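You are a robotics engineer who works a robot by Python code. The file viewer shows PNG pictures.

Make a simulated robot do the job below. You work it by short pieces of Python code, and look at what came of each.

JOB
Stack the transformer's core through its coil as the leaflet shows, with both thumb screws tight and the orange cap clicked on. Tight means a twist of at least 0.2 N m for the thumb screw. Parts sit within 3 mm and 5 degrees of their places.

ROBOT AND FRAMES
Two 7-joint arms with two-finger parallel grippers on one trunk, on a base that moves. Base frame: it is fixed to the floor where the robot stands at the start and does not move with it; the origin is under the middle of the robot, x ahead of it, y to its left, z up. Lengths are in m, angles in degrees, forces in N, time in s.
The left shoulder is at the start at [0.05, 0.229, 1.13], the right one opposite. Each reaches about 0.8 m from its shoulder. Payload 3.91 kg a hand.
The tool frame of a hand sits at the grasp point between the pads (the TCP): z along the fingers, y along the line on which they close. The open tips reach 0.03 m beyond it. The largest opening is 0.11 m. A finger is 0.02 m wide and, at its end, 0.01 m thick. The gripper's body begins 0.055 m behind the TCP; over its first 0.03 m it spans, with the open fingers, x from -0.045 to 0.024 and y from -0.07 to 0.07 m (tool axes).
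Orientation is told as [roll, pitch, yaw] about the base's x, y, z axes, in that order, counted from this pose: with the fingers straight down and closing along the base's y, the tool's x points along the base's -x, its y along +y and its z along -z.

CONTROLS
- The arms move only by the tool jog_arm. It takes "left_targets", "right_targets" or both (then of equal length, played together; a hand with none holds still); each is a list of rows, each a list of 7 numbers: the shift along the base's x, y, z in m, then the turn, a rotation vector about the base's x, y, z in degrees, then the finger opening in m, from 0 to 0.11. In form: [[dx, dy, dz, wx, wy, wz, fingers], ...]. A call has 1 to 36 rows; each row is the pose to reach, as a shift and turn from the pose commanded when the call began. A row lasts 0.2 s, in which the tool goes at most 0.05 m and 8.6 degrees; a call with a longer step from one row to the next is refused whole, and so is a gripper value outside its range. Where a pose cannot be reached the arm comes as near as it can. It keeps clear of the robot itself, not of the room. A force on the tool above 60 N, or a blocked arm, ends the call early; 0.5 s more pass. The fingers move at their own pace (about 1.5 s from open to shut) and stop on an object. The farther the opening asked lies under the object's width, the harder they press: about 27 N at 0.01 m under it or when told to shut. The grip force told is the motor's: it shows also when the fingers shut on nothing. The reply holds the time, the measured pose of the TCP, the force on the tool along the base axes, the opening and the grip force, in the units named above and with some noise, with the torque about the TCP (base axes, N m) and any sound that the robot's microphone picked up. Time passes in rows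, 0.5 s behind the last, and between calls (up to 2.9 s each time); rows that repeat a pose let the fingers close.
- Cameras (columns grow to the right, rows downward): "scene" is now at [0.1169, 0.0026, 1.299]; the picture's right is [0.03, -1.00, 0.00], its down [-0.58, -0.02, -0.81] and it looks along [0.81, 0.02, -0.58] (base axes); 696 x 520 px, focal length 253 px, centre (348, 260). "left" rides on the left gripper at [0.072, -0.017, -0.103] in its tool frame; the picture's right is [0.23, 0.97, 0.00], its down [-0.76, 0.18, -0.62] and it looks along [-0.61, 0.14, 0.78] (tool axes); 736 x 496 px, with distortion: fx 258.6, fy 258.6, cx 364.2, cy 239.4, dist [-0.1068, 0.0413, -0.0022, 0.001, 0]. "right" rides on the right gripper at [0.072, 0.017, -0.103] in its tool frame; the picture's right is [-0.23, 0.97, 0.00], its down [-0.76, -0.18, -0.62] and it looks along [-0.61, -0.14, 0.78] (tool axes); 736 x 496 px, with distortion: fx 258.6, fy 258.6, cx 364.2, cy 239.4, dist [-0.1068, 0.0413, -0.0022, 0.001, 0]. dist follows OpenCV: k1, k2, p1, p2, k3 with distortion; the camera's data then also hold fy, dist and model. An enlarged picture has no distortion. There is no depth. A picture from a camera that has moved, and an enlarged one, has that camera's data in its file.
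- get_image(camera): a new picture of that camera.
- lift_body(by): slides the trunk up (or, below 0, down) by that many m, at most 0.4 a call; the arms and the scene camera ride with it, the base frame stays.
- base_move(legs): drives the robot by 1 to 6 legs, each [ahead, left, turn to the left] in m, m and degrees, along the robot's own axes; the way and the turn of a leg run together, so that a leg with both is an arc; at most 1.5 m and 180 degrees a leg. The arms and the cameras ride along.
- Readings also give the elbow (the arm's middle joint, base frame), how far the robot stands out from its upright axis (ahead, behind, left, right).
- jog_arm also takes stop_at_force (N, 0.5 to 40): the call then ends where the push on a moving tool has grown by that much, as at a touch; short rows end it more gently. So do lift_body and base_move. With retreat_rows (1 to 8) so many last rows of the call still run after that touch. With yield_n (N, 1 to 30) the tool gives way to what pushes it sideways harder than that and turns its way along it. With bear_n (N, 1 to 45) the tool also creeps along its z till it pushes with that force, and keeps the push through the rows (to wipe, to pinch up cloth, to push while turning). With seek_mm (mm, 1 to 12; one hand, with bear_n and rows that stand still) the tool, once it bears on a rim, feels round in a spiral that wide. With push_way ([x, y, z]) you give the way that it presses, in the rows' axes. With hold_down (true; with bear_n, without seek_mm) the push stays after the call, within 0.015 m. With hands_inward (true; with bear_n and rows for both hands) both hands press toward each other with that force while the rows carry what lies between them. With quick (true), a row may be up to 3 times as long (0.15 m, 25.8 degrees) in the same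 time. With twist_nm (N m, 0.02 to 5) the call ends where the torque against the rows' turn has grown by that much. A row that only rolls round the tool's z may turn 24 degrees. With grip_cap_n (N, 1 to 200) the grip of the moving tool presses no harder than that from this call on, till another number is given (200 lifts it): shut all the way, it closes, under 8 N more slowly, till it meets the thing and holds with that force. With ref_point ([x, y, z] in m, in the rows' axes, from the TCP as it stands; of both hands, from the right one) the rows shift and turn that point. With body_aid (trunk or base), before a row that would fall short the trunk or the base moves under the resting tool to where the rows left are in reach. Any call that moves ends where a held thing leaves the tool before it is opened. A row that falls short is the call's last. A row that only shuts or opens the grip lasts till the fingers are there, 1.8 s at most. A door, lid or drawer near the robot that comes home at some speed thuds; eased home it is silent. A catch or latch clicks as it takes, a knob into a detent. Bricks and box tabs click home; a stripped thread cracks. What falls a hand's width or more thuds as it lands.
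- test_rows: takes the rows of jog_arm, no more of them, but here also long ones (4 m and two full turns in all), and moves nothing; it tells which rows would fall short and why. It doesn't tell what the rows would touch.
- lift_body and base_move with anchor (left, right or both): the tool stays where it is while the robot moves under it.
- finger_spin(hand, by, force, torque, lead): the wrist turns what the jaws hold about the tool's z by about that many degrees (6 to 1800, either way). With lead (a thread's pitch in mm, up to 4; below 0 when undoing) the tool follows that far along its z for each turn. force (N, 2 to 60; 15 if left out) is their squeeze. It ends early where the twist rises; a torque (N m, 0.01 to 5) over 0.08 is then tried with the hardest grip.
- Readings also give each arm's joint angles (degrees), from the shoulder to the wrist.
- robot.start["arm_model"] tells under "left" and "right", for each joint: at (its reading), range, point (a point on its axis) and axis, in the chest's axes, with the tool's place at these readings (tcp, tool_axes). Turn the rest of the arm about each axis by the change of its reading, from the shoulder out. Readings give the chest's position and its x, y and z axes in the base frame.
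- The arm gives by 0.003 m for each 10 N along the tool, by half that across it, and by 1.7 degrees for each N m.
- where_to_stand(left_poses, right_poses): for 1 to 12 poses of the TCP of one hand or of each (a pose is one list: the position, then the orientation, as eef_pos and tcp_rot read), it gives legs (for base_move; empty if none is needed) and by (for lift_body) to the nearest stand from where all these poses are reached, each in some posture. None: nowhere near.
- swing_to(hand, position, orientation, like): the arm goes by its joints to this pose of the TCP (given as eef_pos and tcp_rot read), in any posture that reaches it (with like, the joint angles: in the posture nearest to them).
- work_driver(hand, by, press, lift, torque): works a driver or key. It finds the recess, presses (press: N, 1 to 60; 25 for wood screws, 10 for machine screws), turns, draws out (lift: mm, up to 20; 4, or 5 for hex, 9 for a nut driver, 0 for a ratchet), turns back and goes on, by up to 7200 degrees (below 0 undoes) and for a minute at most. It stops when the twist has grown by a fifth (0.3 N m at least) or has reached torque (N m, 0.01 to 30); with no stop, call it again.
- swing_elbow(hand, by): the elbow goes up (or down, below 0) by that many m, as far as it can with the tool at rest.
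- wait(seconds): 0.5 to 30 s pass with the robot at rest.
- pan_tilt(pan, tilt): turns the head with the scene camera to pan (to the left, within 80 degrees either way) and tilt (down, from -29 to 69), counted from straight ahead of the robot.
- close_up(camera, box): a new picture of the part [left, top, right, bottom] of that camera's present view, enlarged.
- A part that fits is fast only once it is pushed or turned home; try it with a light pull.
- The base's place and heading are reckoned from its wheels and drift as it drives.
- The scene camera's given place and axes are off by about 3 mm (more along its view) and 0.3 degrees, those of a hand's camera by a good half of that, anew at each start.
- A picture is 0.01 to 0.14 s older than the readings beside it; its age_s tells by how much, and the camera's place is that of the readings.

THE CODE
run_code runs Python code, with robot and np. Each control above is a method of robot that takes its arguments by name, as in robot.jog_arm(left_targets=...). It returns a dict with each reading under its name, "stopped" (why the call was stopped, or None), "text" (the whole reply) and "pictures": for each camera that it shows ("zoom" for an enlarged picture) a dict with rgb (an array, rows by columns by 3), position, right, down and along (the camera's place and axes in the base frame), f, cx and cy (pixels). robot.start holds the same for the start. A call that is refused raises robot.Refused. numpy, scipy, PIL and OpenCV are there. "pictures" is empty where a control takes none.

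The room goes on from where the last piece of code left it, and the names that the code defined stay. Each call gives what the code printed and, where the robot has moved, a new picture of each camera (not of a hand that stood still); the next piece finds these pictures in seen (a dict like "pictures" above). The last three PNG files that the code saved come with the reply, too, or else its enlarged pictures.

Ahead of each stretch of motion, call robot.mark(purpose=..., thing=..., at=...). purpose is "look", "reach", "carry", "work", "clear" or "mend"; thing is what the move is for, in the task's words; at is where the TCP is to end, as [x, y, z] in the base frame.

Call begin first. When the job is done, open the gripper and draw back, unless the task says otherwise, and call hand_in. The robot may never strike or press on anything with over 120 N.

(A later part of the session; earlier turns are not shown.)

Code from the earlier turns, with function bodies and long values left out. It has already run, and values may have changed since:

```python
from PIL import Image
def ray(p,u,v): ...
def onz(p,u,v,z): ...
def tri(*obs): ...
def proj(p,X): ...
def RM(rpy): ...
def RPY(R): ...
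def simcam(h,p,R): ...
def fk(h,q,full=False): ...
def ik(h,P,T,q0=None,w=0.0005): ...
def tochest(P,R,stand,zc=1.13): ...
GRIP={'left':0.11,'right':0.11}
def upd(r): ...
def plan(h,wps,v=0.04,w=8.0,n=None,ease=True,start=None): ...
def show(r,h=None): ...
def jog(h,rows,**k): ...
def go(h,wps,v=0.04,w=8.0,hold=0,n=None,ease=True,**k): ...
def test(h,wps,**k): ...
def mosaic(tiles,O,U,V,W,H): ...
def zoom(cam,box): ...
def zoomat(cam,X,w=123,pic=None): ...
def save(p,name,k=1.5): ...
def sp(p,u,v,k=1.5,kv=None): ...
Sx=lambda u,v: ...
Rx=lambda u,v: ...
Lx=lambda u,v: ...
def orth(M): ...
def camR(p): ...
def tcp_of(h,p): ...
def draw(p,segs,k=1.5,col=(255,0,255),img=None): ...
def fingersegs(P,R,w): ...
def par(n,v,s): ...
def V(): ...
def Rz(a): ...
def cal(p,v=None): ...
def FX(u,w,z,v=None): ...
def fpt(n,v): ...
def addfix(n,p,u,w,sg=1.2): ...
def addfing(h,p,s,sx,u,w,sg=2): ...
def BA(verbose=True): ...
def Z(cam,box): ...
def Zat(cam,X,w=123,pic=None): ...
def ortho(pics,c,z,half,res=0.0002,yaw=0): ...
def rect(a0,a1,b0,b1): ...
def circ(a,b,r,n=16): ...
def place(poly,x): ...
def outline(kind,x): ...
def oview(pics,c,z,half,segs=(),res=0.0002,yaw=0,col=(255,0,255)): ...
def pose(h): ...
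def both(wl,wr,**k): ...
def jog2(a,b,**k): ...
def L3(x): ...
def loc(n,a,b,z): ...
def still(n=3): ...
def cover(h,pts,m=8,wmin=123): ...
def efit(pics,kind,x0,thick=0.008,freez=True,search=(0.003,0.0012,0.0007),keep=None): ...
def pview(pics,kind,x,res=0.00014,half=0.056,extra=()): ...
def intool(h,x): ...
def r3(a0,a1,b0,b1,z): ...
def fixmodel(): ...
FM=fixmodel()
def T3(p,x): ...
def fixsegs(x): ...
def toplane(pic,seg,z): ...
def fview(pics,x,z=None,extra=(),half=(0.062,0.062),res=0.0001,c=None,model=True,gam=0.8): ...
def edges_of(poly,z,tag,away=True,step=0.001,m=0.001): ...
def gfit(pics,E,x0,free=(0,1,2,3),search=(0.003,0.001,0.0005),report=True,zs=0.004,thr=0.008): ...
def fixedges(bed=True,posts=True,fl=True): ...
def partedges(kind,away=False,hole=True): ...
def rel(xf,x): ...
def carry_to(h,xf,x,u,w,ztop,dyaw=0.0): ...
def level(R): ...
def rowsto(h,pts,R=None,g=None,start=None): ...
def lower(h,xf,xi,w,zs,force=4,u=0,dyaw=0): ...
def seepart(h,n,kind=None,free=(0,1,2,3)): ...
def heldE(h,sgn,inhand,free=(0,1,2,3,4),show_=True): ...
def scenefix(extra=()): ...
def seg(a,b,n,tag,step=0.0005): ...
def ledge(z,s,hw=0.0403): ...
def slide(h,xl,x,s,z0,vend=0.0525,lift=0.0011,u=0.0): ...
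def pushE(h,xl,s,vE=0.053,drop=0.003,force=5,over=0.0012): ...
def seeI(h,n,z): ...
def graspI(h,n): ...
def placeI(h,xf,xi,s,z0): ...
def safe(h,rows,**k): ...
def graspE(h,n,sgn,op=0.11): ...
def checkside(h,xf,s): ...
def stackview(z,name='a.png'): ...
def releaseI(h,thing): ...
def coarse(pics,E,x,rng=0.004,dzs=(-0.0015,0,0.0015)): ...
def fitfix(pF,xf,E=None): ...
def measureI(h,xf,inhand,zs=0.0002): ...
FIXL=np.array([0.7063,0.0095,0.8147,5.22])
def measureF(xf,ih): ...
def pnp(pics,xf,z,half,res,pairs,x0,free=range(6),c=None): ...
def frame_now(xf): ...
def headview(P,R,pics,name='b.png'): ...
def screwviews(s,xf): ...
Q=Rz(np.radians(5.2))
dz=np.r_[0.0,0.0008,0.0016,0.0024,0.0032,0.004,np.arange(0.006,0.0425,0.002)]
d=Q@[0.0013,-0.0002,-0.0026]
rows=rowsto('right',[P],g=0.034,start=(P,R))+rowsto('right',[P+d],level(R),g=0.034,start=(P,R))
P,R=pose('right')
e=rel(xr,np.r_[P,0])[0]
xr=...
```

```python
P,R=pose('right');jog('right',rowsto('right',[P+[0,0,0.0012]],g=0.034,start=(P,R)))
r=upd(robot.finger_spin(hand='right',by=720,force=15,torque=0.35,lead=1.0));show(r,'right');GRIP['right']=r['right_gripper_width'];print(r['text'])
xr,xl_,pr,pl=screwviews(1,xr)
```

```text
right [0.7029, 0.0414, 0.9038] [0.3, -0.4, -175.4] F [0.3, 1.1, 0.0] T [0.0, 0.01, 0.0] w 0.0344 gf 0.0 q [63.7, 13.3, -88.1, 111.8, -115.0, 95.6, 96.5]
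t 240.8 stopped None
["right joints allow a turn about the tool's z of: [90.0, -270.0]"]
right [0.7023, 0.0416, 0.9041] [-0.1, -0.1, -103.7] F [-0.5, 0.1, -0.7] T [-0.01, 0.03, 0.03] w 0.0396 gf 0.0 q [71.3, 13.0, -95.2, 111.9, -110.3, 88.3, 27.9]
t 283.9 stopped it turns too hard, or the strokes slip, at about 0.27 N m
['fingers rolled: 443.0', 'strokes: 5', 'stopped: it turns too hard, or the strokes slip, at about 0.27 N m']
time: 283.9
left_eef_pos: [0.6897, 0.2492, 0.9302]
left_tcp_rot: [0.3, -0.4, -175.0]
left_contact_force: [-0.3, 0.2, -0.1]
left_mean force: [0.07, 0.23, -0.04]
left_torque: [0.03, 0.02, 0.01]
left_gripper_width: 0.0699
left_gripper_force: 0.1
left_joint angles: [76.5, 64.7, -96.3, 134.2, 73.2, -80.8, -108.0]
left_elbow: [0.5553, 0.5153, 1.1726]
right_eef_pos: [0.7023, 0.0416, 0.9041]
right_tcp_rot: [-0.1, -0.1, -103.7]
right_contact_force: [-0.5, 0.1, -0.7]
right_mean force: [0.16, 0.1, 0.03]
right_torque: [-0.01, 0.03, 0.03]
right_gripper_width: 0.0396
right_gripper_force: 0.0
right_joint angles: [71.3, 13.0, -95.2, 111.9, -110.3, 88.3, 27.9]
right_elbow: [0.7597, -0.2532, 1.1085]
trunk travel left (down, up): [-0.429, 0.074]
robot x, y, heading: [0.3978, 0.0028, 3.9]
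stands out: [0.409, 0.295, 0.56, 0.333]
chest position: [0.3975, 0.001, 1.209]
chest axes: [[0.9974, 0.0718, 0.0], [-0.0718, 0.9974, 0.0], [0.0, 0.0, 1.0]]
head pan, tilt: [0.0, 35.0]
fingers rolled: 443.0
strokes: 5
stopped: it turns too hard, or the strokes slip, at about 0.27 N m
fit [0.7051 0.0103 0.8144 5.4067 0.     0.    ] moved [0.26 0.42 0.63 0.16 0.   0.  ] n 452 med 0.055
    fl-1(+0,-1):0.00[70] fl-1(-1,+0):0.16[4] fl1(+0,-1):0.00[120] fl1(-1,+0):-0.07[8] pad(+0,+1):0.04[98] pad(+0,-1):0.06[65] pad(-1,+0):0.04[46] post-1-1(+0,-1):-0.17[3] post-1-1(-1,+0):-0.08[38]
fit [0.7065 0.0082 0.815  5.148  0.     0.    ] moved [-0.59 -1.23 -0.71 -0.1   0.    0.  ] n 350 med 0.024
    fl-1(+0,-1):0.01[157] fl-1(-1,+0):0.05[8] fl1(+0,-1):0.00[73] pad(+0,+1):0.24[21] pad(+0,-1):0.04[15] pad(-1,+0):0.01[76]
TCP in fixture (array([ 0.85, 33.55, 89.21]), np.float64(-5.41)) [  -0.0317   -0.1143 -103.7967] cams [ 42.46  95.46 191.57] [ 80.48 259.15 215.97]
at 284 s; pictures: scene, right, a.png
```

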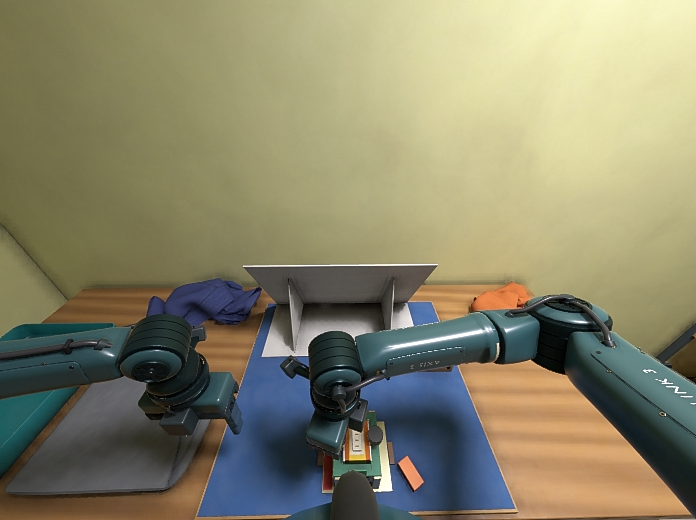

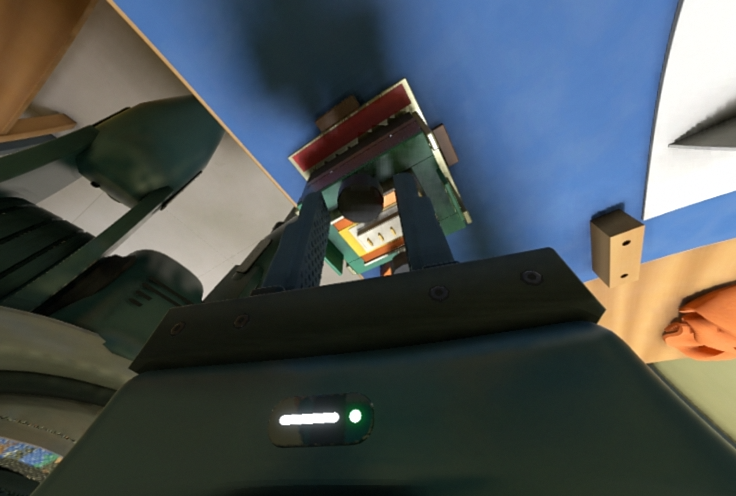

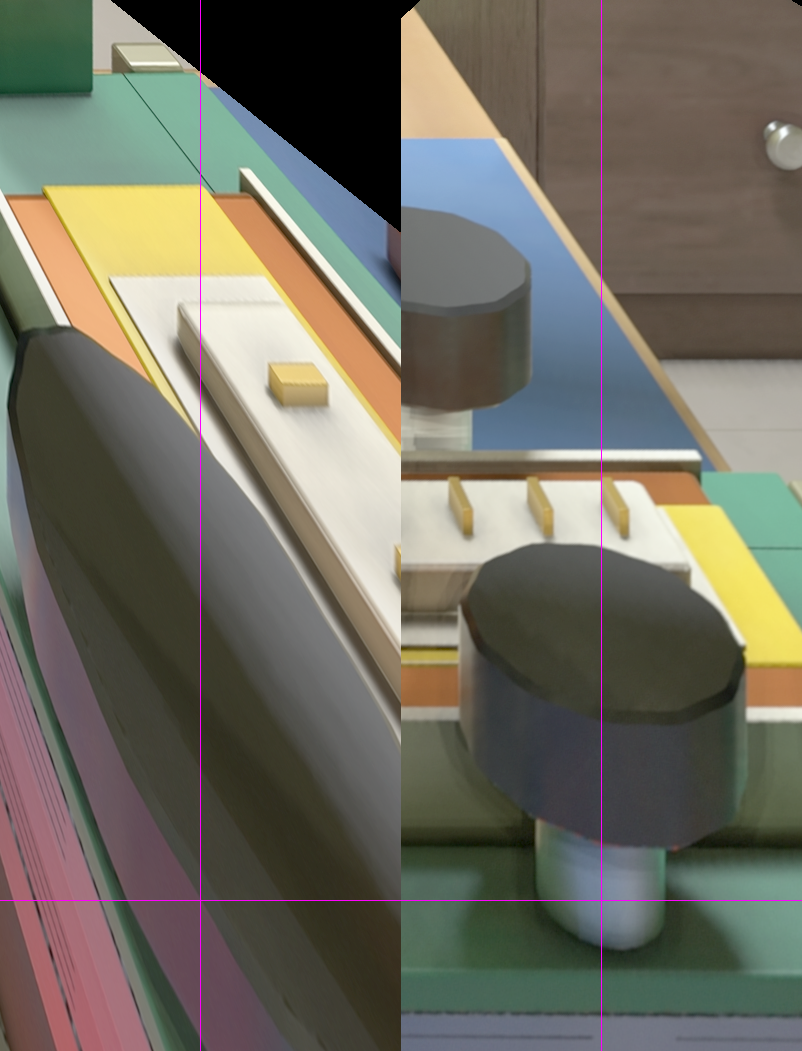

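```python
def twist(xf,s,ang=24,nm=0.33,z=0.0855):
    P,R=pose('right');Pt=T3([0,s*0.0322,z],xf)[0]
    rows=rowsto('right',[Pt],level(R),g=GRIP['right'],start=(P,R))+rowsto('right',[Pt],level(R),g=0.0,start=(P,R));r=jog('right',rows)
    rows=[[0,0,0,0,0,-float(a),0.0] for a in np.arange(2,ang+0.1,2)]
    r=jog('right',rows,twist_nm=nm);return r
r=twist(xr,1);print(r['text'].split('right_eef_pos')[1][:400])
```

```text
right [0.7019, 0.0396, 0.8997] [-0.1, 0.4, -103.9] F [1.0, -1.2, 0.9] T [-0.03, -0.11, -0.04] w 0.0247 gf 26.5 q [71.0, 13.6, -95.5, 112.3, -111.0, 87.7, 27.9]
t 284.6 stopped None
["right joints allow a turn about the tool's z of: [160.0, -200.0]"]
right [0.7018, 0.0398, 0.8997] [-0.1, 0.0, -107.7] F [-0.4, -0.1, 0.1] T [0.0, -0.06, -0.08] w 0.0247 gf 26.9 q [70.6, 13.3, -95.2, 112.0, -111.1, 88.4, 31.6]
t 285.8 stopped stopped in row 3 (right hand): the torque grew by the amount asked; the commanded pose is now the measured one
["right joints allow a turn about the tool's z of: [150.0, -210.0]", 'stopped in row 3 (right hand): the torque grew by the amount asked; the commanded pose is now the measured one']
: [0.7018, 0.0398, 0.8997]
right_tcp_rot: [-0.1, 0.0, -107.7]
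right_contact_force: [-0.4, -0.1, 0.1]
right_torque: [0.0, -0.06, -0.08]
right_gripper_width: 0.0247
right_gripper_force: 26.9
right_joint angles: [70.6, 13.3, -95.2, 112.0, -111.1, 88.4, 31.6]
right_elbow: [0.7562, -0.2552, 1.1055]
right joints allow a turn about the tool's z of: [150.0, -210.0]
trunk travel left (down, up): [-0.429, 0
at 286 s; pictures: scene, right
```

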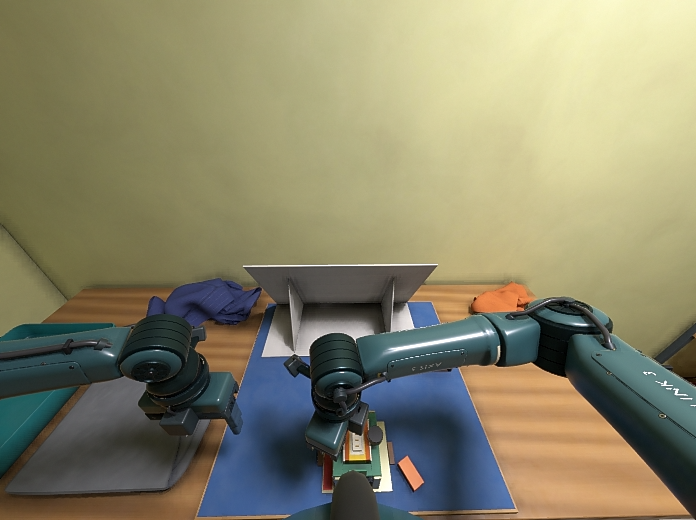

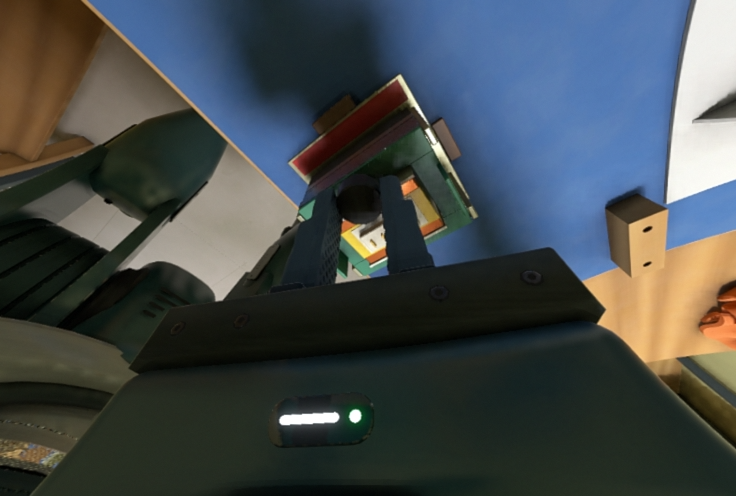

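```python
P,R=pose('right');Pt=T3([0,-0.0322,0.0922],xr)[0]
robot.mark(purpose='clear',thing='left thumb screw',at=L3(P+[0,0,0.02]))
jog('right',rowsto('right',[P],g=0.036,start=(P,R)))
robot.mark(purpose='reach',thing='right thumb screw',at=L3(Pt))
safe('right',plan('right',[(P+[0,0,0.018],None,None),(P+[0.002,-0.02,0.024],[0,0,-100],None),(Pt+[0,0.002,0.018],[0,0,-85],None),(Pt,None,None)],v=0.016))
P,R=pose('right');pr=cover('right',[T3(FM['pad'],xr),T3(FM['fl1'],xr),T3(FM['fl-1'],xr),T3(FM['post11'],xr),T3(FM['post-11'],xr),[P+R@[-0.015,0,0.023]]]);xr=fitfix(pr,xr,[e for e in fixedges(False) if e[2] in('pad','fl1','post11','post-11')]);e=rel(xr,np.r_[P,0])[0];print('TCP',e)
Image.fromarray(fview(pr,xr,z=xr[2]+0.0675,extra=[T3([(a,b-0.0322,0.0665) for a,b in circ(0,0,0.0133,24)],xr)],res=0.00014,half=(0.06,0.06),gam=0.6)).save('a.png')
```

```text
right [0.7018, 0.0397, 0.8997] [-0.1, 0.0, -107.7] F [-0.7, 0.0, -0.3] T [0.0, -0.01, 0.0] w 0.0357 gf 0.0 q [70.6, 13.3, -95.2, 112.0, -111.1, 88.4, 31.6]
t 286.3 stopped None
["right joints allow a turn about the tool's z of: [150.0, -210.0]"]
right [0.7087, -0.0248, 0.9083] [-0.3, -0.1, -84.6] F [0.2, 0.2, 0.8] T [0.02, 0.01, -0.02] w 0.0357 gf 0.1 q [73.6, 25.7, -97.0, 121.1, -109.8, 85.9, 5.8]
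t 288.2 stopped None
["right joints allow a turn about the tool's z of: [180.0, -180.0]"]
fit [0.7048 0.0108 0.8139 5.0584 0.     0.    ] moved [ 0.15  0.21  0.48 -0.19  0.    0.  ] n 377 med 0.045
    fl1(+0,-1):0.05[62] fl1(+1,+0):0.09[2] fl1(-1,+0):0.26[2] pad(+0,+1):0.11[66] pad(+0,-1):0.01[123] pad(+1,+0):0.03[22] pad(-1,+0):0.18[30] post-11(+0,+1):0.18[3] post-11(+0,-1):0.22[4] post-11(-1,+0):-0.04[38] post11(+0,+1):0.25[3] post11(+0,-1):0.11[3] post11(+1,+0):-0.01[19]
TCP [  0.39 -32.82  92.78]
at 288 s; pictures: scene, right, a.png
```

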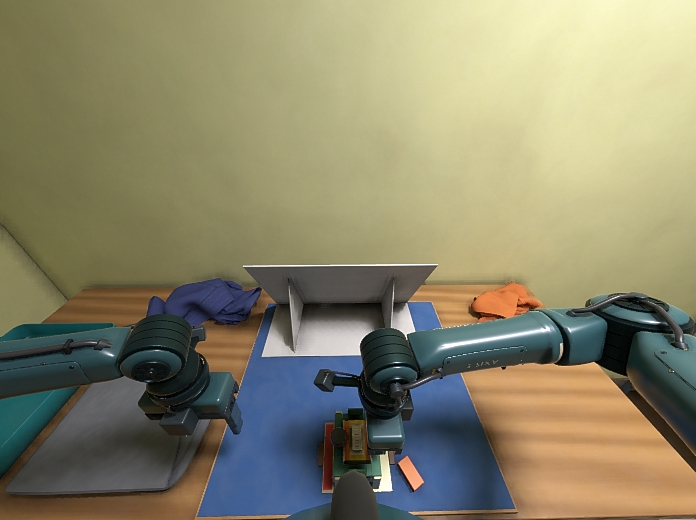

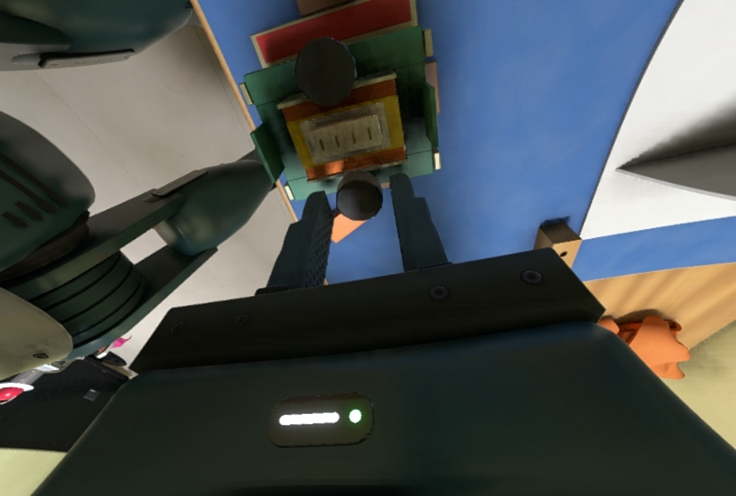

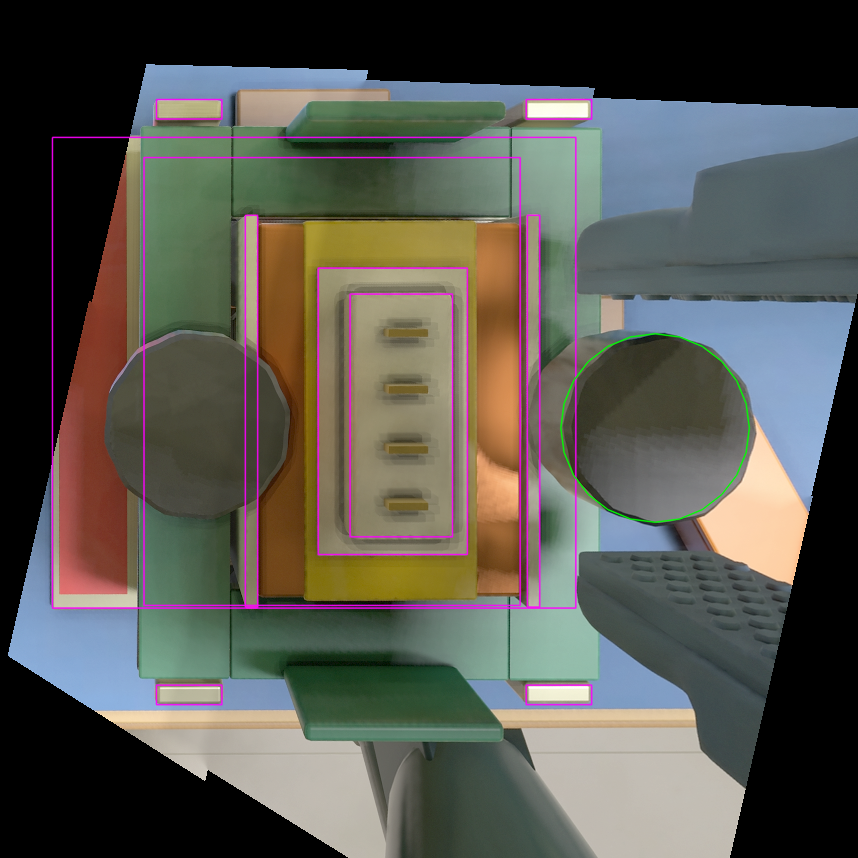

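```python
robot.mark(purpose='work',thing='right thumb screw',at=L3(P-[0,0,0.004]))
r=upd(robot.finger_spin(hand='right',by=1800,force=15,torque=0.35,lead=1.0));show(r,'right');GRIP['right']=r['right_gripper_width']
xr,xl_,pr,pl=screwviews(-1,xr)
```

```text
right [0.7082, -0.0238, 0.9038] [0.3, -0.2, 114.8] F [0.1, 0.0, -0.1] T [0.0, 0.0, 0.02] w 0.0392 gf 0.0 q [42.5, 21.9, -67.2, 120.9, -128.3, 110.9, 151.9]
t 355.3 stopped None
['fingers rolled: 1240.0', 'strokes: 8']
fit [0.7043 0.0104 0.8139 5.3876 0.     0.    ] moved [0.27 0.09 0.01 0.14 0.   0.  ] n 253 med 0.095
    fl-1(+0,+1):0.01[41] fl1(+0,+1):-0.01[48] fl1(+1,+0):-0.24[1] fl1(-1,+0):-0.03[2] pad(+0,+1):0.26[42] pad(+0,-1):0.19[48] pad(+1,+0):-0.03[28] pad(-1,+0):-0.03[30] post-11(-1,+0):0.14[13]
fit [0.7069 0.0092 0.8155 4.7044 0.     0.    ] moved [ 0.23  1.28  0.79 -0.55  0.    0.  ] n 377 med 0.062
    fl-1(+0,-1):-0.01[142] fl-1(-1,+0):-0.21[8] fl1(+0,-1):0.12[63] fl1(-1,+0):0.19[4] pad(+0,+1):0.20[33] pad(+0,-1):0.05[30] pad(+1,+0):0.07[44] pad(-1,+0):0.05[53]
TCP in fixture (array([  0.46, -33.26,  89.41]), np.float64(-5.39)) [  0.2325  -0.1626 114.7765] cams [   7.02 -107.54  191.79] [ 78.04 258.83 215.47]
at 355 s; pictures: scene, right, a.png
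```

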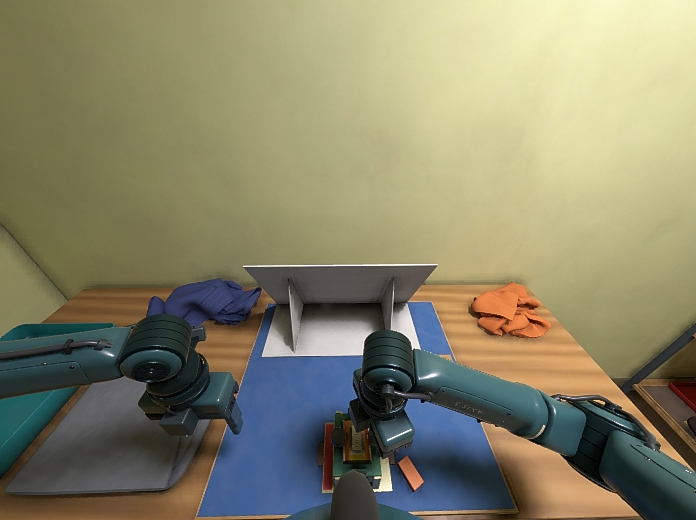

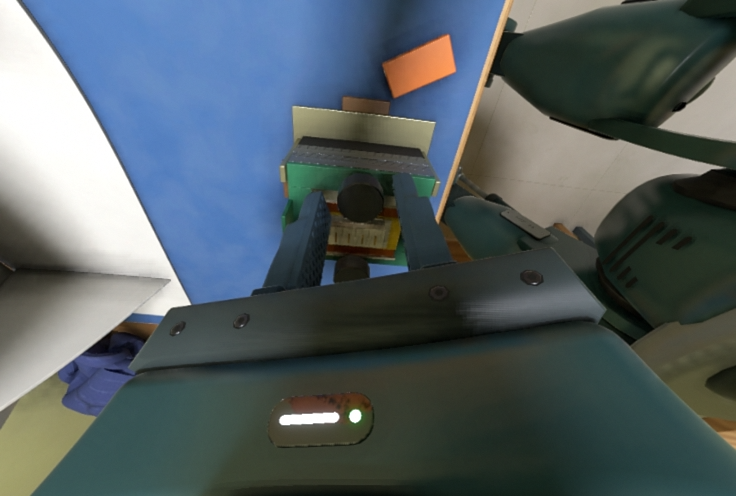

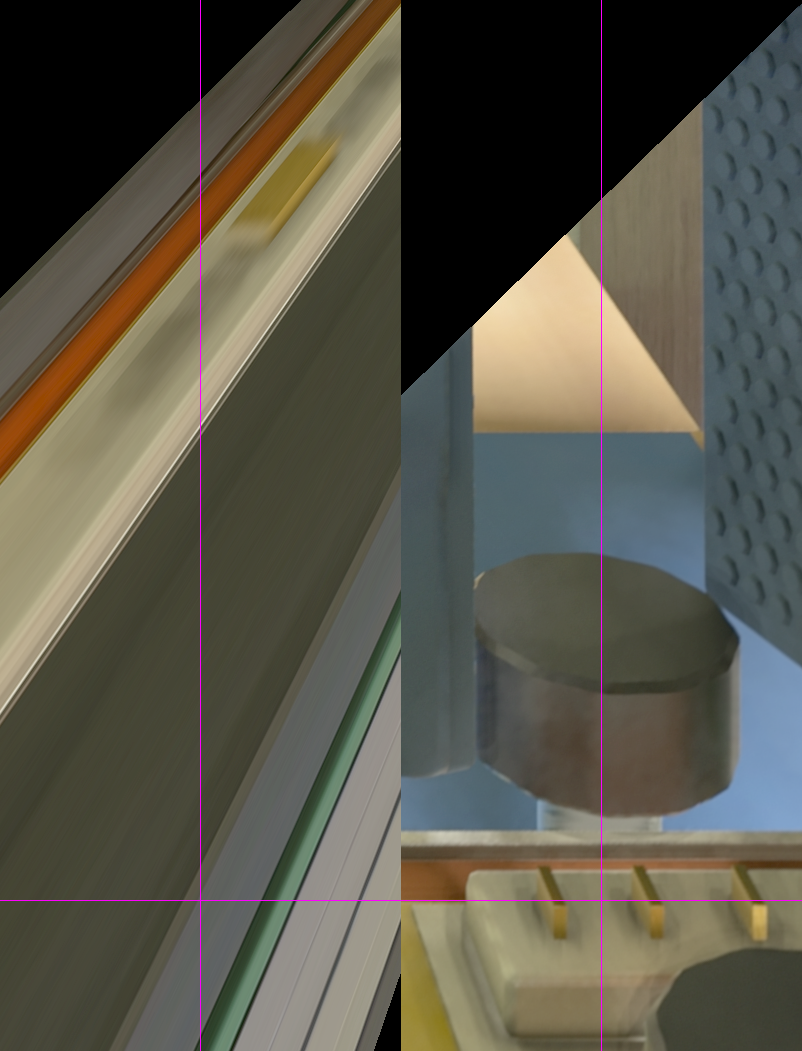

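```python
import inspect
print(GRIP, xr)
from PIL import Image
for c in ['scene','right','left']:
    r=robot.get_image(camera=c)
    Image.fromarray(r['pictures'][c]['rgb']).save(f'/tmp/{c}.png')
```

```text
{'left': 0.07, 'right': 0.0392} [0.7043 0.0104 0.8139 5.3876]
at 355 s; pictures: scene.png, right.png, left.png
```

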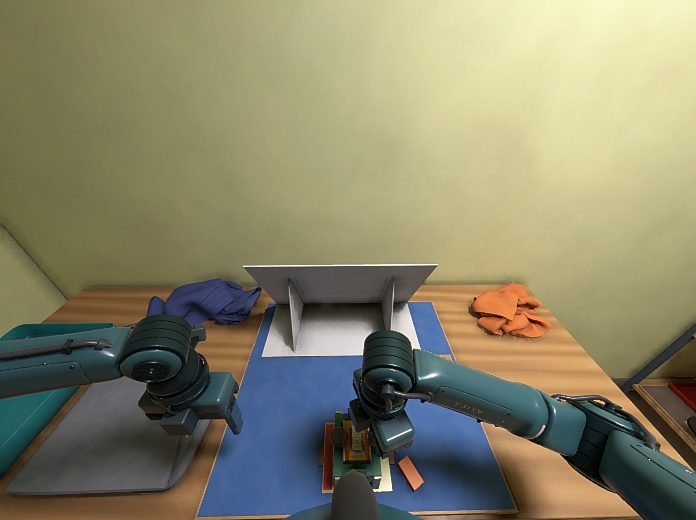

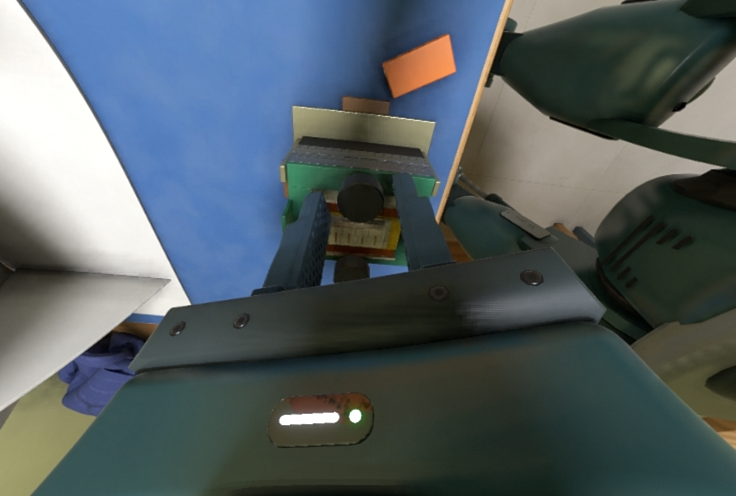

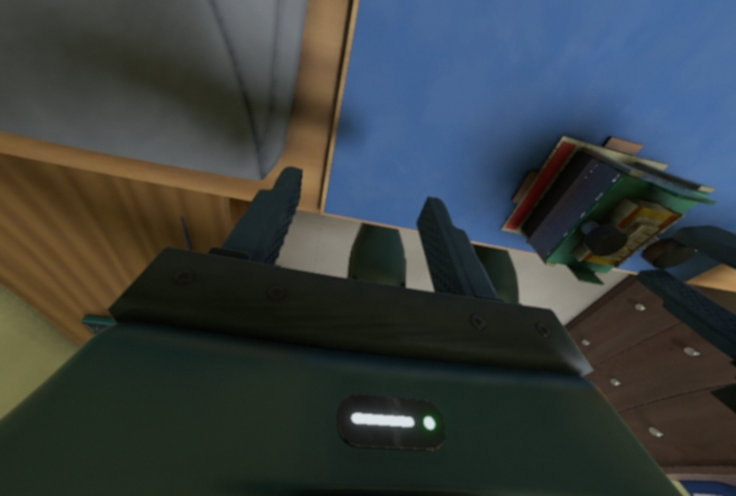

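```python
capbox=[np.array([[0.68+a,-0.09+b,z] for a in(-0.035,0.035) for b in(-0.03,0.03) for z in(0.79,0.805)])]
pC1=cover('right',capbox+[T3(FM['plate'],xr)[[0,1]]]);pCs=cover('scene',capbox)
P,R=pose('right')
robot.mark(purpose='work',thing='right thumb screw',at=L3(P-[0,0,0.0008]))
r=upd(robot.finger_spin(hand='right',by=720,force=15,torque=0.35,lead=1.0));print(r['text'])
GRIP['right']=float(r['right_gripper_width'])
P,R=pose('right');print(rel(xr,np.r_[P,0]),RPY(R))
```

```text
time: 389.0
left_eef_pos: [0.6896, 0.2492, 0.9302]
left_tcp_rot: [0.3, -0.4, -175.0]
left_contact_force: [0.5, 0.2, 0.4]
left_mean force: [0.0, -0.13, 0.12]
left_torque: [0.01, 0.0, 0.02]
left_gripper_width: 0.0699
left_gripper_force: 0.1
left_joint angles: [76.5, 64.7, -96.3, 134.1, 73.1, -80.8, -108.0]
left_elbow: [0.5553, 0.5153, 1.1726]
right_eef_pos: [0.7069, -0.0225, 0.9028]
right_tcp_rot: [0.0, -0.1, -139.3]
right_contact_force: [1.1, -0.4, 0.4]
right_mean force: [0.09, 0.2, 0.03]
right_torque: [-0.02, -0.01, 0.02]
right_gripper_width: 0.0396
right_gripper_force: 0.1
right_joint angles: [58.7, 25.6, -83.2, 120.9, -117.9, 97.9, 55.0]
right_elbow: [0.7208, -0.3219, 1.0596]
trunk travel left (down, up): [-0.43, 0.073]
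robot x, y, heading: [0.3978, 0.0028, 3.9]
stands out: [0.409, 0.295, 0.56, 0.403]
chest position: [0.3975, 0.001, 1.2091]
chest axes: [[0.9974, 0.0718, 0.0], [-0.0718, 0.9974, 0.0], [0.0, 0.0, 1.0]]
head pan, tilt: [0.0, 35.0]
fingers rolled: 235.0
strokes: 4
stopped: it turns too hard, or the strokes slip, at about 0.24 N m
(array([  0.26, -31.95,  87.76]), np.float64(-5.39)) [   0.0912   -0.1698 -139.356 ]
at 389 s; pictures: scene, right, 1005_zoom.png, 1006_zoom.png, 1008_zoom.png
```

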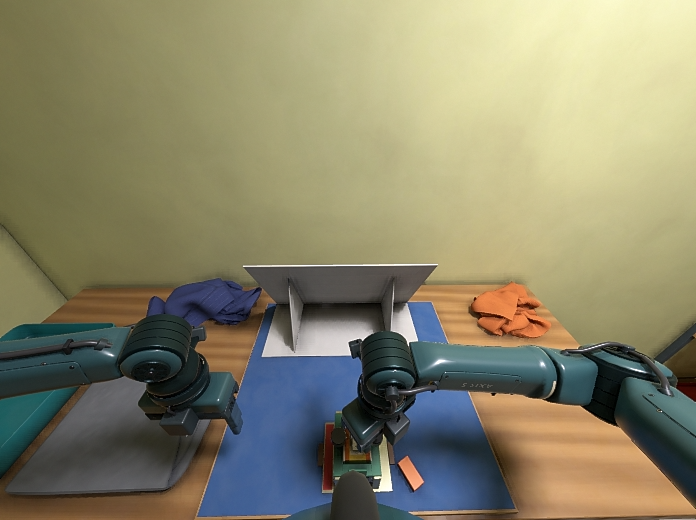

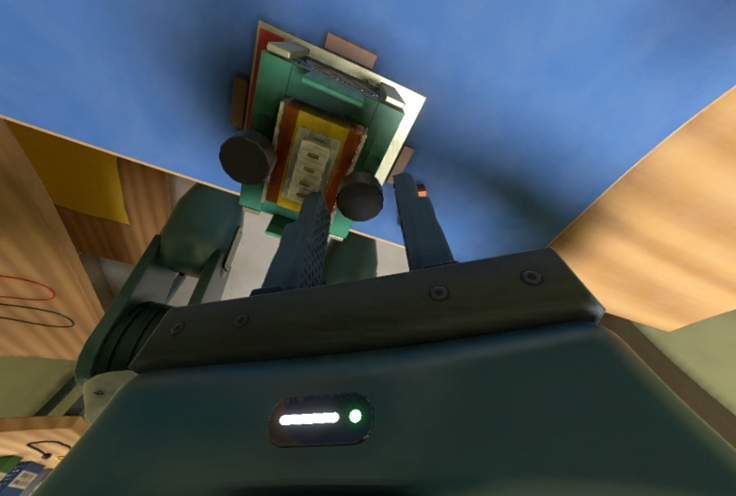

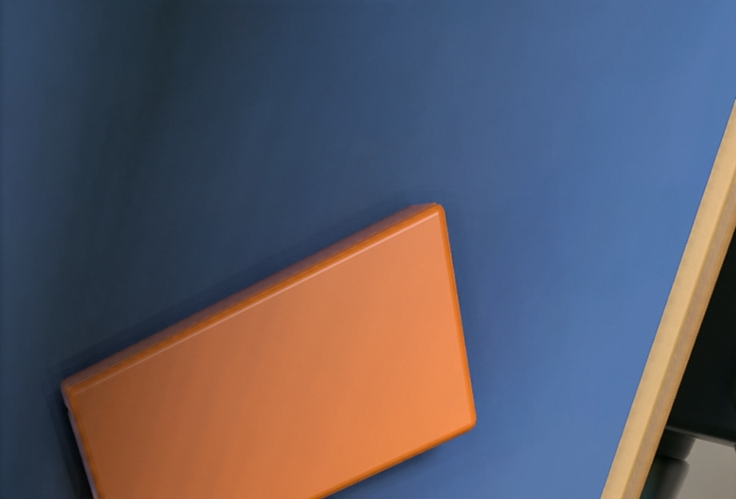

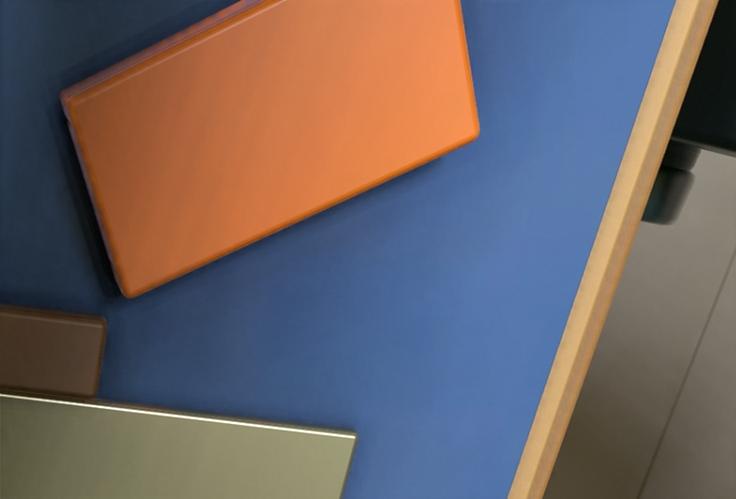

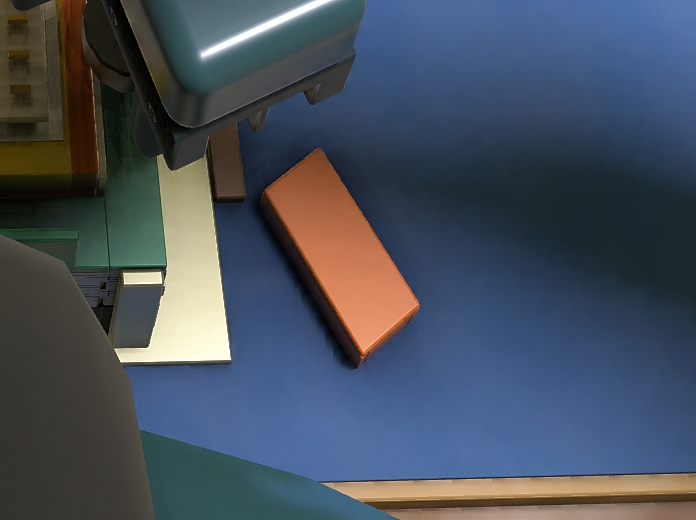

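```python
P,R=pose('right')
pr=cover('right',[T3(FM['pad'],xr),T3(FM['fl1'],xr),T3(FM['fl-1'],xr),T3(FM['post11'],xr),T3(FM['post1-1'],xr)])
xr2=fitfix(pr,xr,[e for e in fixedges(False) if e[2] in('pad','fl1','fl-1','post11','post1-1')])
print(rel(xr2,np.r_[P,0]))
Image.fromarray(fview(pr,xr2,extra=[T3(circ(0,s*0.0322,0.0133,0.0637),xr2) for s in(1,-1)] if True else ())).save('a.png')
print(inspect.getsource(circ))
```

```text
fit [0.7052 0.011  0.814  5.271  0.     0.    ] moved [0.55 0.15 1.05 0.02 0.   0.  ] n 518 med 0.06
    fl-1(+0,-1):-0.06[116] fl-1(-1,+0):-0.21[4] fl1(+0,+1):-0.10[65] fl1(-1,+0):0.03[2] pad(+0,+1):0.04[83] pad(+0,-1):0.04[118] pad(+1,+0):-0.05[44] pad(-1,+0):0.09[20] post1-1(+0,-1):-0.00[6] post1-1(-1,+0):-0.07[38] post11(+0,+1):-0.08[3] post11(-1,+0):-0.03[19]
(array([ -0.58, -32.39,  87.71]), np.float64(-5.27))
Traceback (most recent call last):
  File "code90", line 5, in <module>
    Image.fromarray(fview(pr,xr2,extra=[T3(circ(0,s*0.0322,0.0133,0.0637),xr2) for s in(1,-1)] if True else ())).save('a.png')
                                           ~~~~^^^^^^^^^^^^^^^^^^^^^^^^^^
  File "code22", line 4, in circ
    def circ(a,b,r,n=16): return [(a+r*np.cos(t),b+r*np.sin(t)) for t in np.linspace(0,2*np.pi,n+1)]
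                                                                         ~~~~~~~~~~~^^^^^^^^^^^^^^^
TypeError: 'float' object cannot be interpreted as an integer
at 389 s; pictures: 1018_zoom.png, 1019_zoom.png, 1020_zoom.png
```

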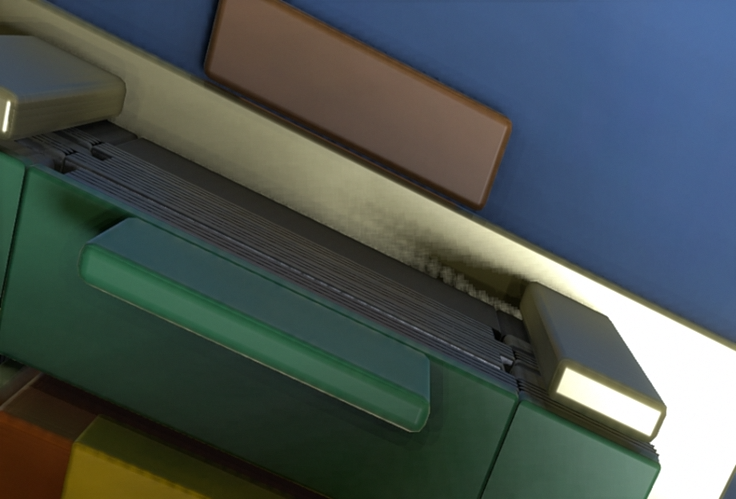

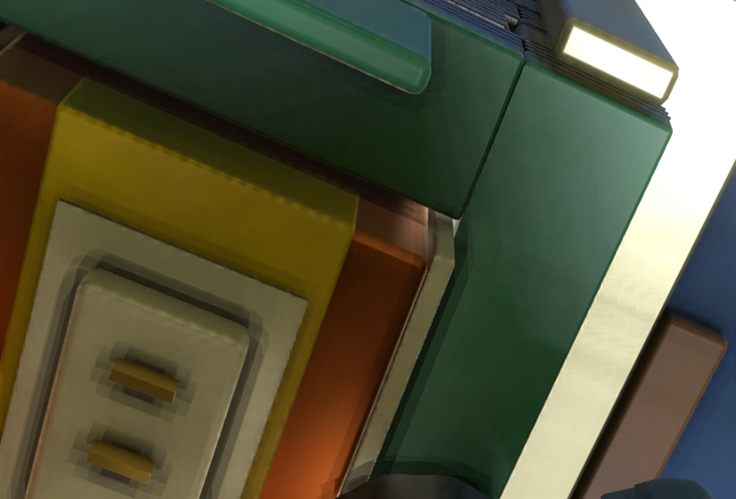

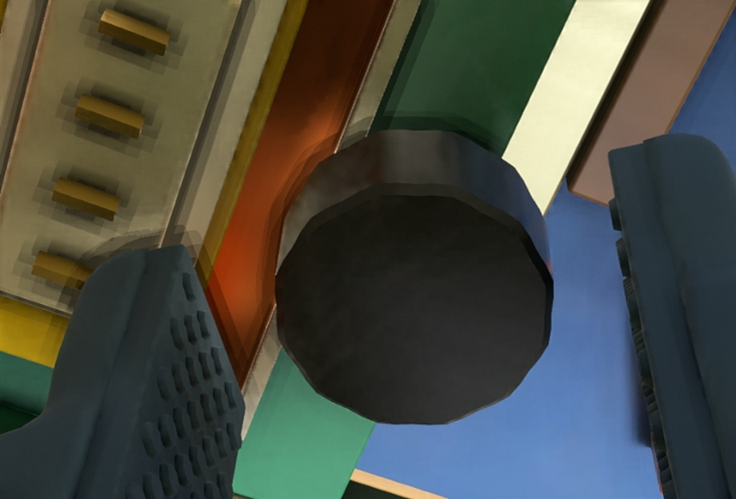

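```python
xr=xr2;P,R=pose('right');Pt=T3([0,-0.0322,0.0855],xr)[0]
robot.mark(purpose='work',thing='right thumb screw',at=L3(Pt))
rows=plan('right',[((P+Pt)/2+[0,0,0.001],[0,0,-120],None),(Pt,[0,0,-105],None)],start=(P,R))
rows+=[rows[-1][:6]+[0.0]]
r=safe('right',rows)
rows=[[0,0,0,0,0,-float(a),0.0] for a in np.arange(2,24.1,2)]
r=jog('right',rows,twist_nm=0.33);print(r['text'])
```

```text
right [0.7073, -0.0228, 0.9011] [0.2, -0.1, -104.7] F [-1.3, 0.0, -0.3] T [-0.03, 0.0, 0.05] w 0.0245 gf 26.9 q [63.1, 25.8, -88.1, 120.6, -115.9, 93.8, 22.4]
t 391.3 stopped None
["right joints allow a turn about the tool's z of: [160.0, -200.0]"]
right [0.7072, -0.0231, 0.901] [0.0, -0.3, -128.0] F [0.4, -0.1, 0.4] T [-0.02, 0.03, 0.31] w 0.0245 gf 27.0 q [59.9, 25.7, -84.9, 120.5, -117.4, 96.5, 44.2]
t 394.8 stopped None
["right joints allow a turn about the tool's z of: [140.0, -230.0]"]
time: 394.8
left_eef_pos: [0.6897, 0.2492, 0.9302]
left_tcp_rot: [0.3, -0.4, -175.0]
left_contact_force: [-0.1, -0.6, 0.6]
left_torque: [0.0, 0.0, -0.01]
left_gripper_width: 0.0699
left_gripper_force: 0.1
left_joint angles: [76.5, 64.7, -96.3, 134.2, 73.1, -80.8, -108.0]
left_elbow: [0.5553, 0.5153, 1.1726]
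right_eef_pos: [0.7072, -0.0231, 0.901]
right_tcp_rot: [0.0, -0.3, -128.0]
right_contact_force: [0.4, -0.1, 0.4]
right_torque: [-0.02, 0.03, 0.31]
right_gripper_width: 0.0245
right_gripper_force: 27.0
right_joint angles: [59.9, 25.7, -84.9, 120.5, -117.4, 96.5, 44.2]
right_elbow: [0.7249, -0.3225, 1.0666]
right joints allow a turn about the tool's z of: [140.0, -230.0]
trunk travel left (down, up): [-0.43, 0.073]
robot x, y, heading: [0.3978, 0.0028, 3.9]
stands out: [0.409, 0.295, 0.56, 0.402]
chest position: [0.3976, 0.0009, 1.2091]
chest axes: [[0.9974, 0.0718, 0.0], [-0.0718, 0.9974, 0.0], [0.0, 0.0, 1.0]]
head pan, tilt: [0.0, 35.0]
at 395 s; pictures: scene, right
```

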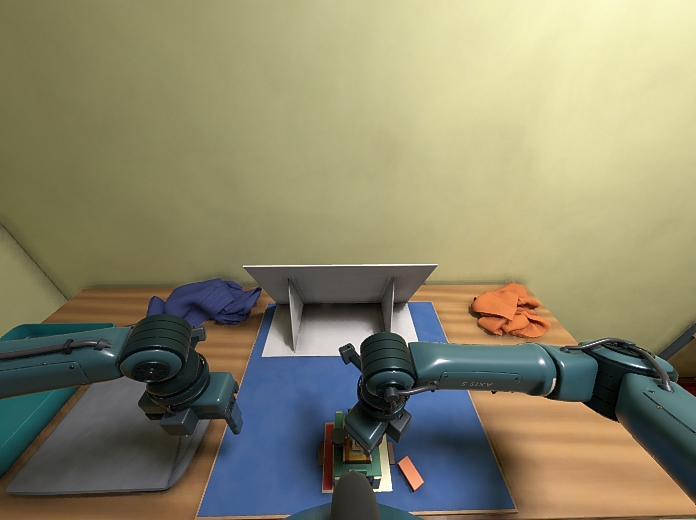

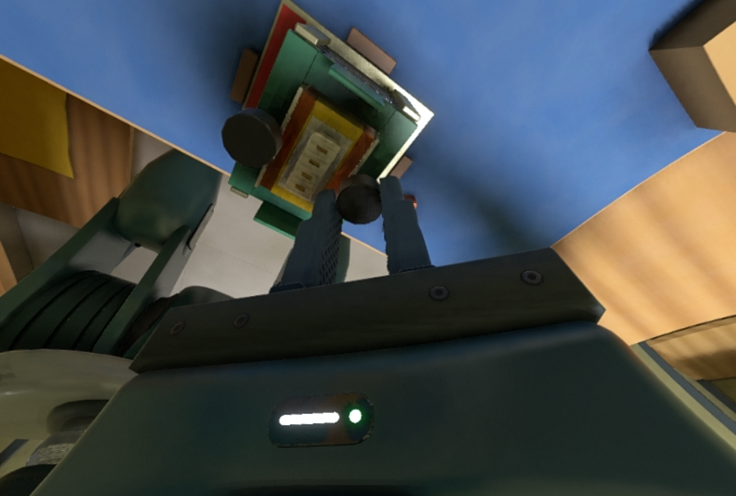

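```python
P,R=pose('right')
kn=lambda s,z,r=0.0133:np.array([(a,b,z) for a,b in circ(0,s*0.0322,r,32)])
pr=cover('right',[T3(FM['pad'],xr),T3(FM['fl1'],xr),T3(FM['fl-1'],xr),T3(FM['post11'],xr),T3(FM['post1-1'],xr),T3(kn(1,0.064),xr),T3(kn(-1,0.064),xr)])
xr2=fitfix(pr,xr,[e for e in fixedges(False) if e[2] in('pad','fl1','fl-1','post11','post1-1')])
print(rel(xr2,np.r_[P,0]))
Image.fromarray(fview(pr,xr2,extra=[T3(kn(s,0.0637),xr2) for s in(1,-1)],gam=0.6)).save('a.png')
pl=cover('left',[T3(r3(-.03,.03,-0.05,0.05,0.05),FIXL),T3(kn(1,0.064),FIXL),T3(kn(-1,0.064),FIXL)])
xl_=fitfix(pl,FIXL,[e for e in fixedges(False) if e[2] in('pad','fl1','fl-1')])
Image.fromarray(fview(pl,xl_,extra=[T3(kn(s,0.0637),xl_) for s in(1,-1)],gam=0.6)).save('b.png')
pCs=cover('scene',capbox)
Image.fromarray(np.hstack([oview(pC1,[0.68,-0.09],0.803,(0.04,0.04),res=0.0001),oview(pCs,[0.68,-0.09],0.803,(0.04,0.04),res=0.0001)])).save('c.png')
```

```text
fit [0.7046 0.0115 0.8138 4.9515 0.     0.    ] moved [ 0.44  0.14  0.84 -0.3   0.    0.  ] n 362 med 0.048
    fl-1(+0,-1):-0.07[60] fl1(+0,+1):-0.09[49] fl1(-1,+0):-0.01[2] pad(+0,+1):0.04[63] pad(+0,-1):0.03[76] pad(+1,+0):-0.01[35] pad(-1,+0):0.05[24] post1-1(+0,-1):-0.05[3] post1-1(-1,+0):-0.04[19] post11(+0,+1):-0.04[3] post11(-1,+0):-0.05[28]
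(array([ -0.23, -32.22,  84.85]), np.float64(-4.95))
fit [0.707  0.0098 0.8158 5.0288 0.     0.    ] moved [ 0.36  1.9   1.12 -0.22  0.    0.  ] n 627 med 0.07
    fl-1(+0,-1):-0.04[203] fl-1(-1,+0):-0.02[8] fl1(+0,-1):0.21[126] fl1(-1,+0):0.03[4] pad(+0,+1):0.08[67] pad(+0,-1):0.09[43] pad(+1,+0):0.05[88] pad(-1,+0):0.05[88]
at 395 s; pictures: a.png, b.png, c.png
```

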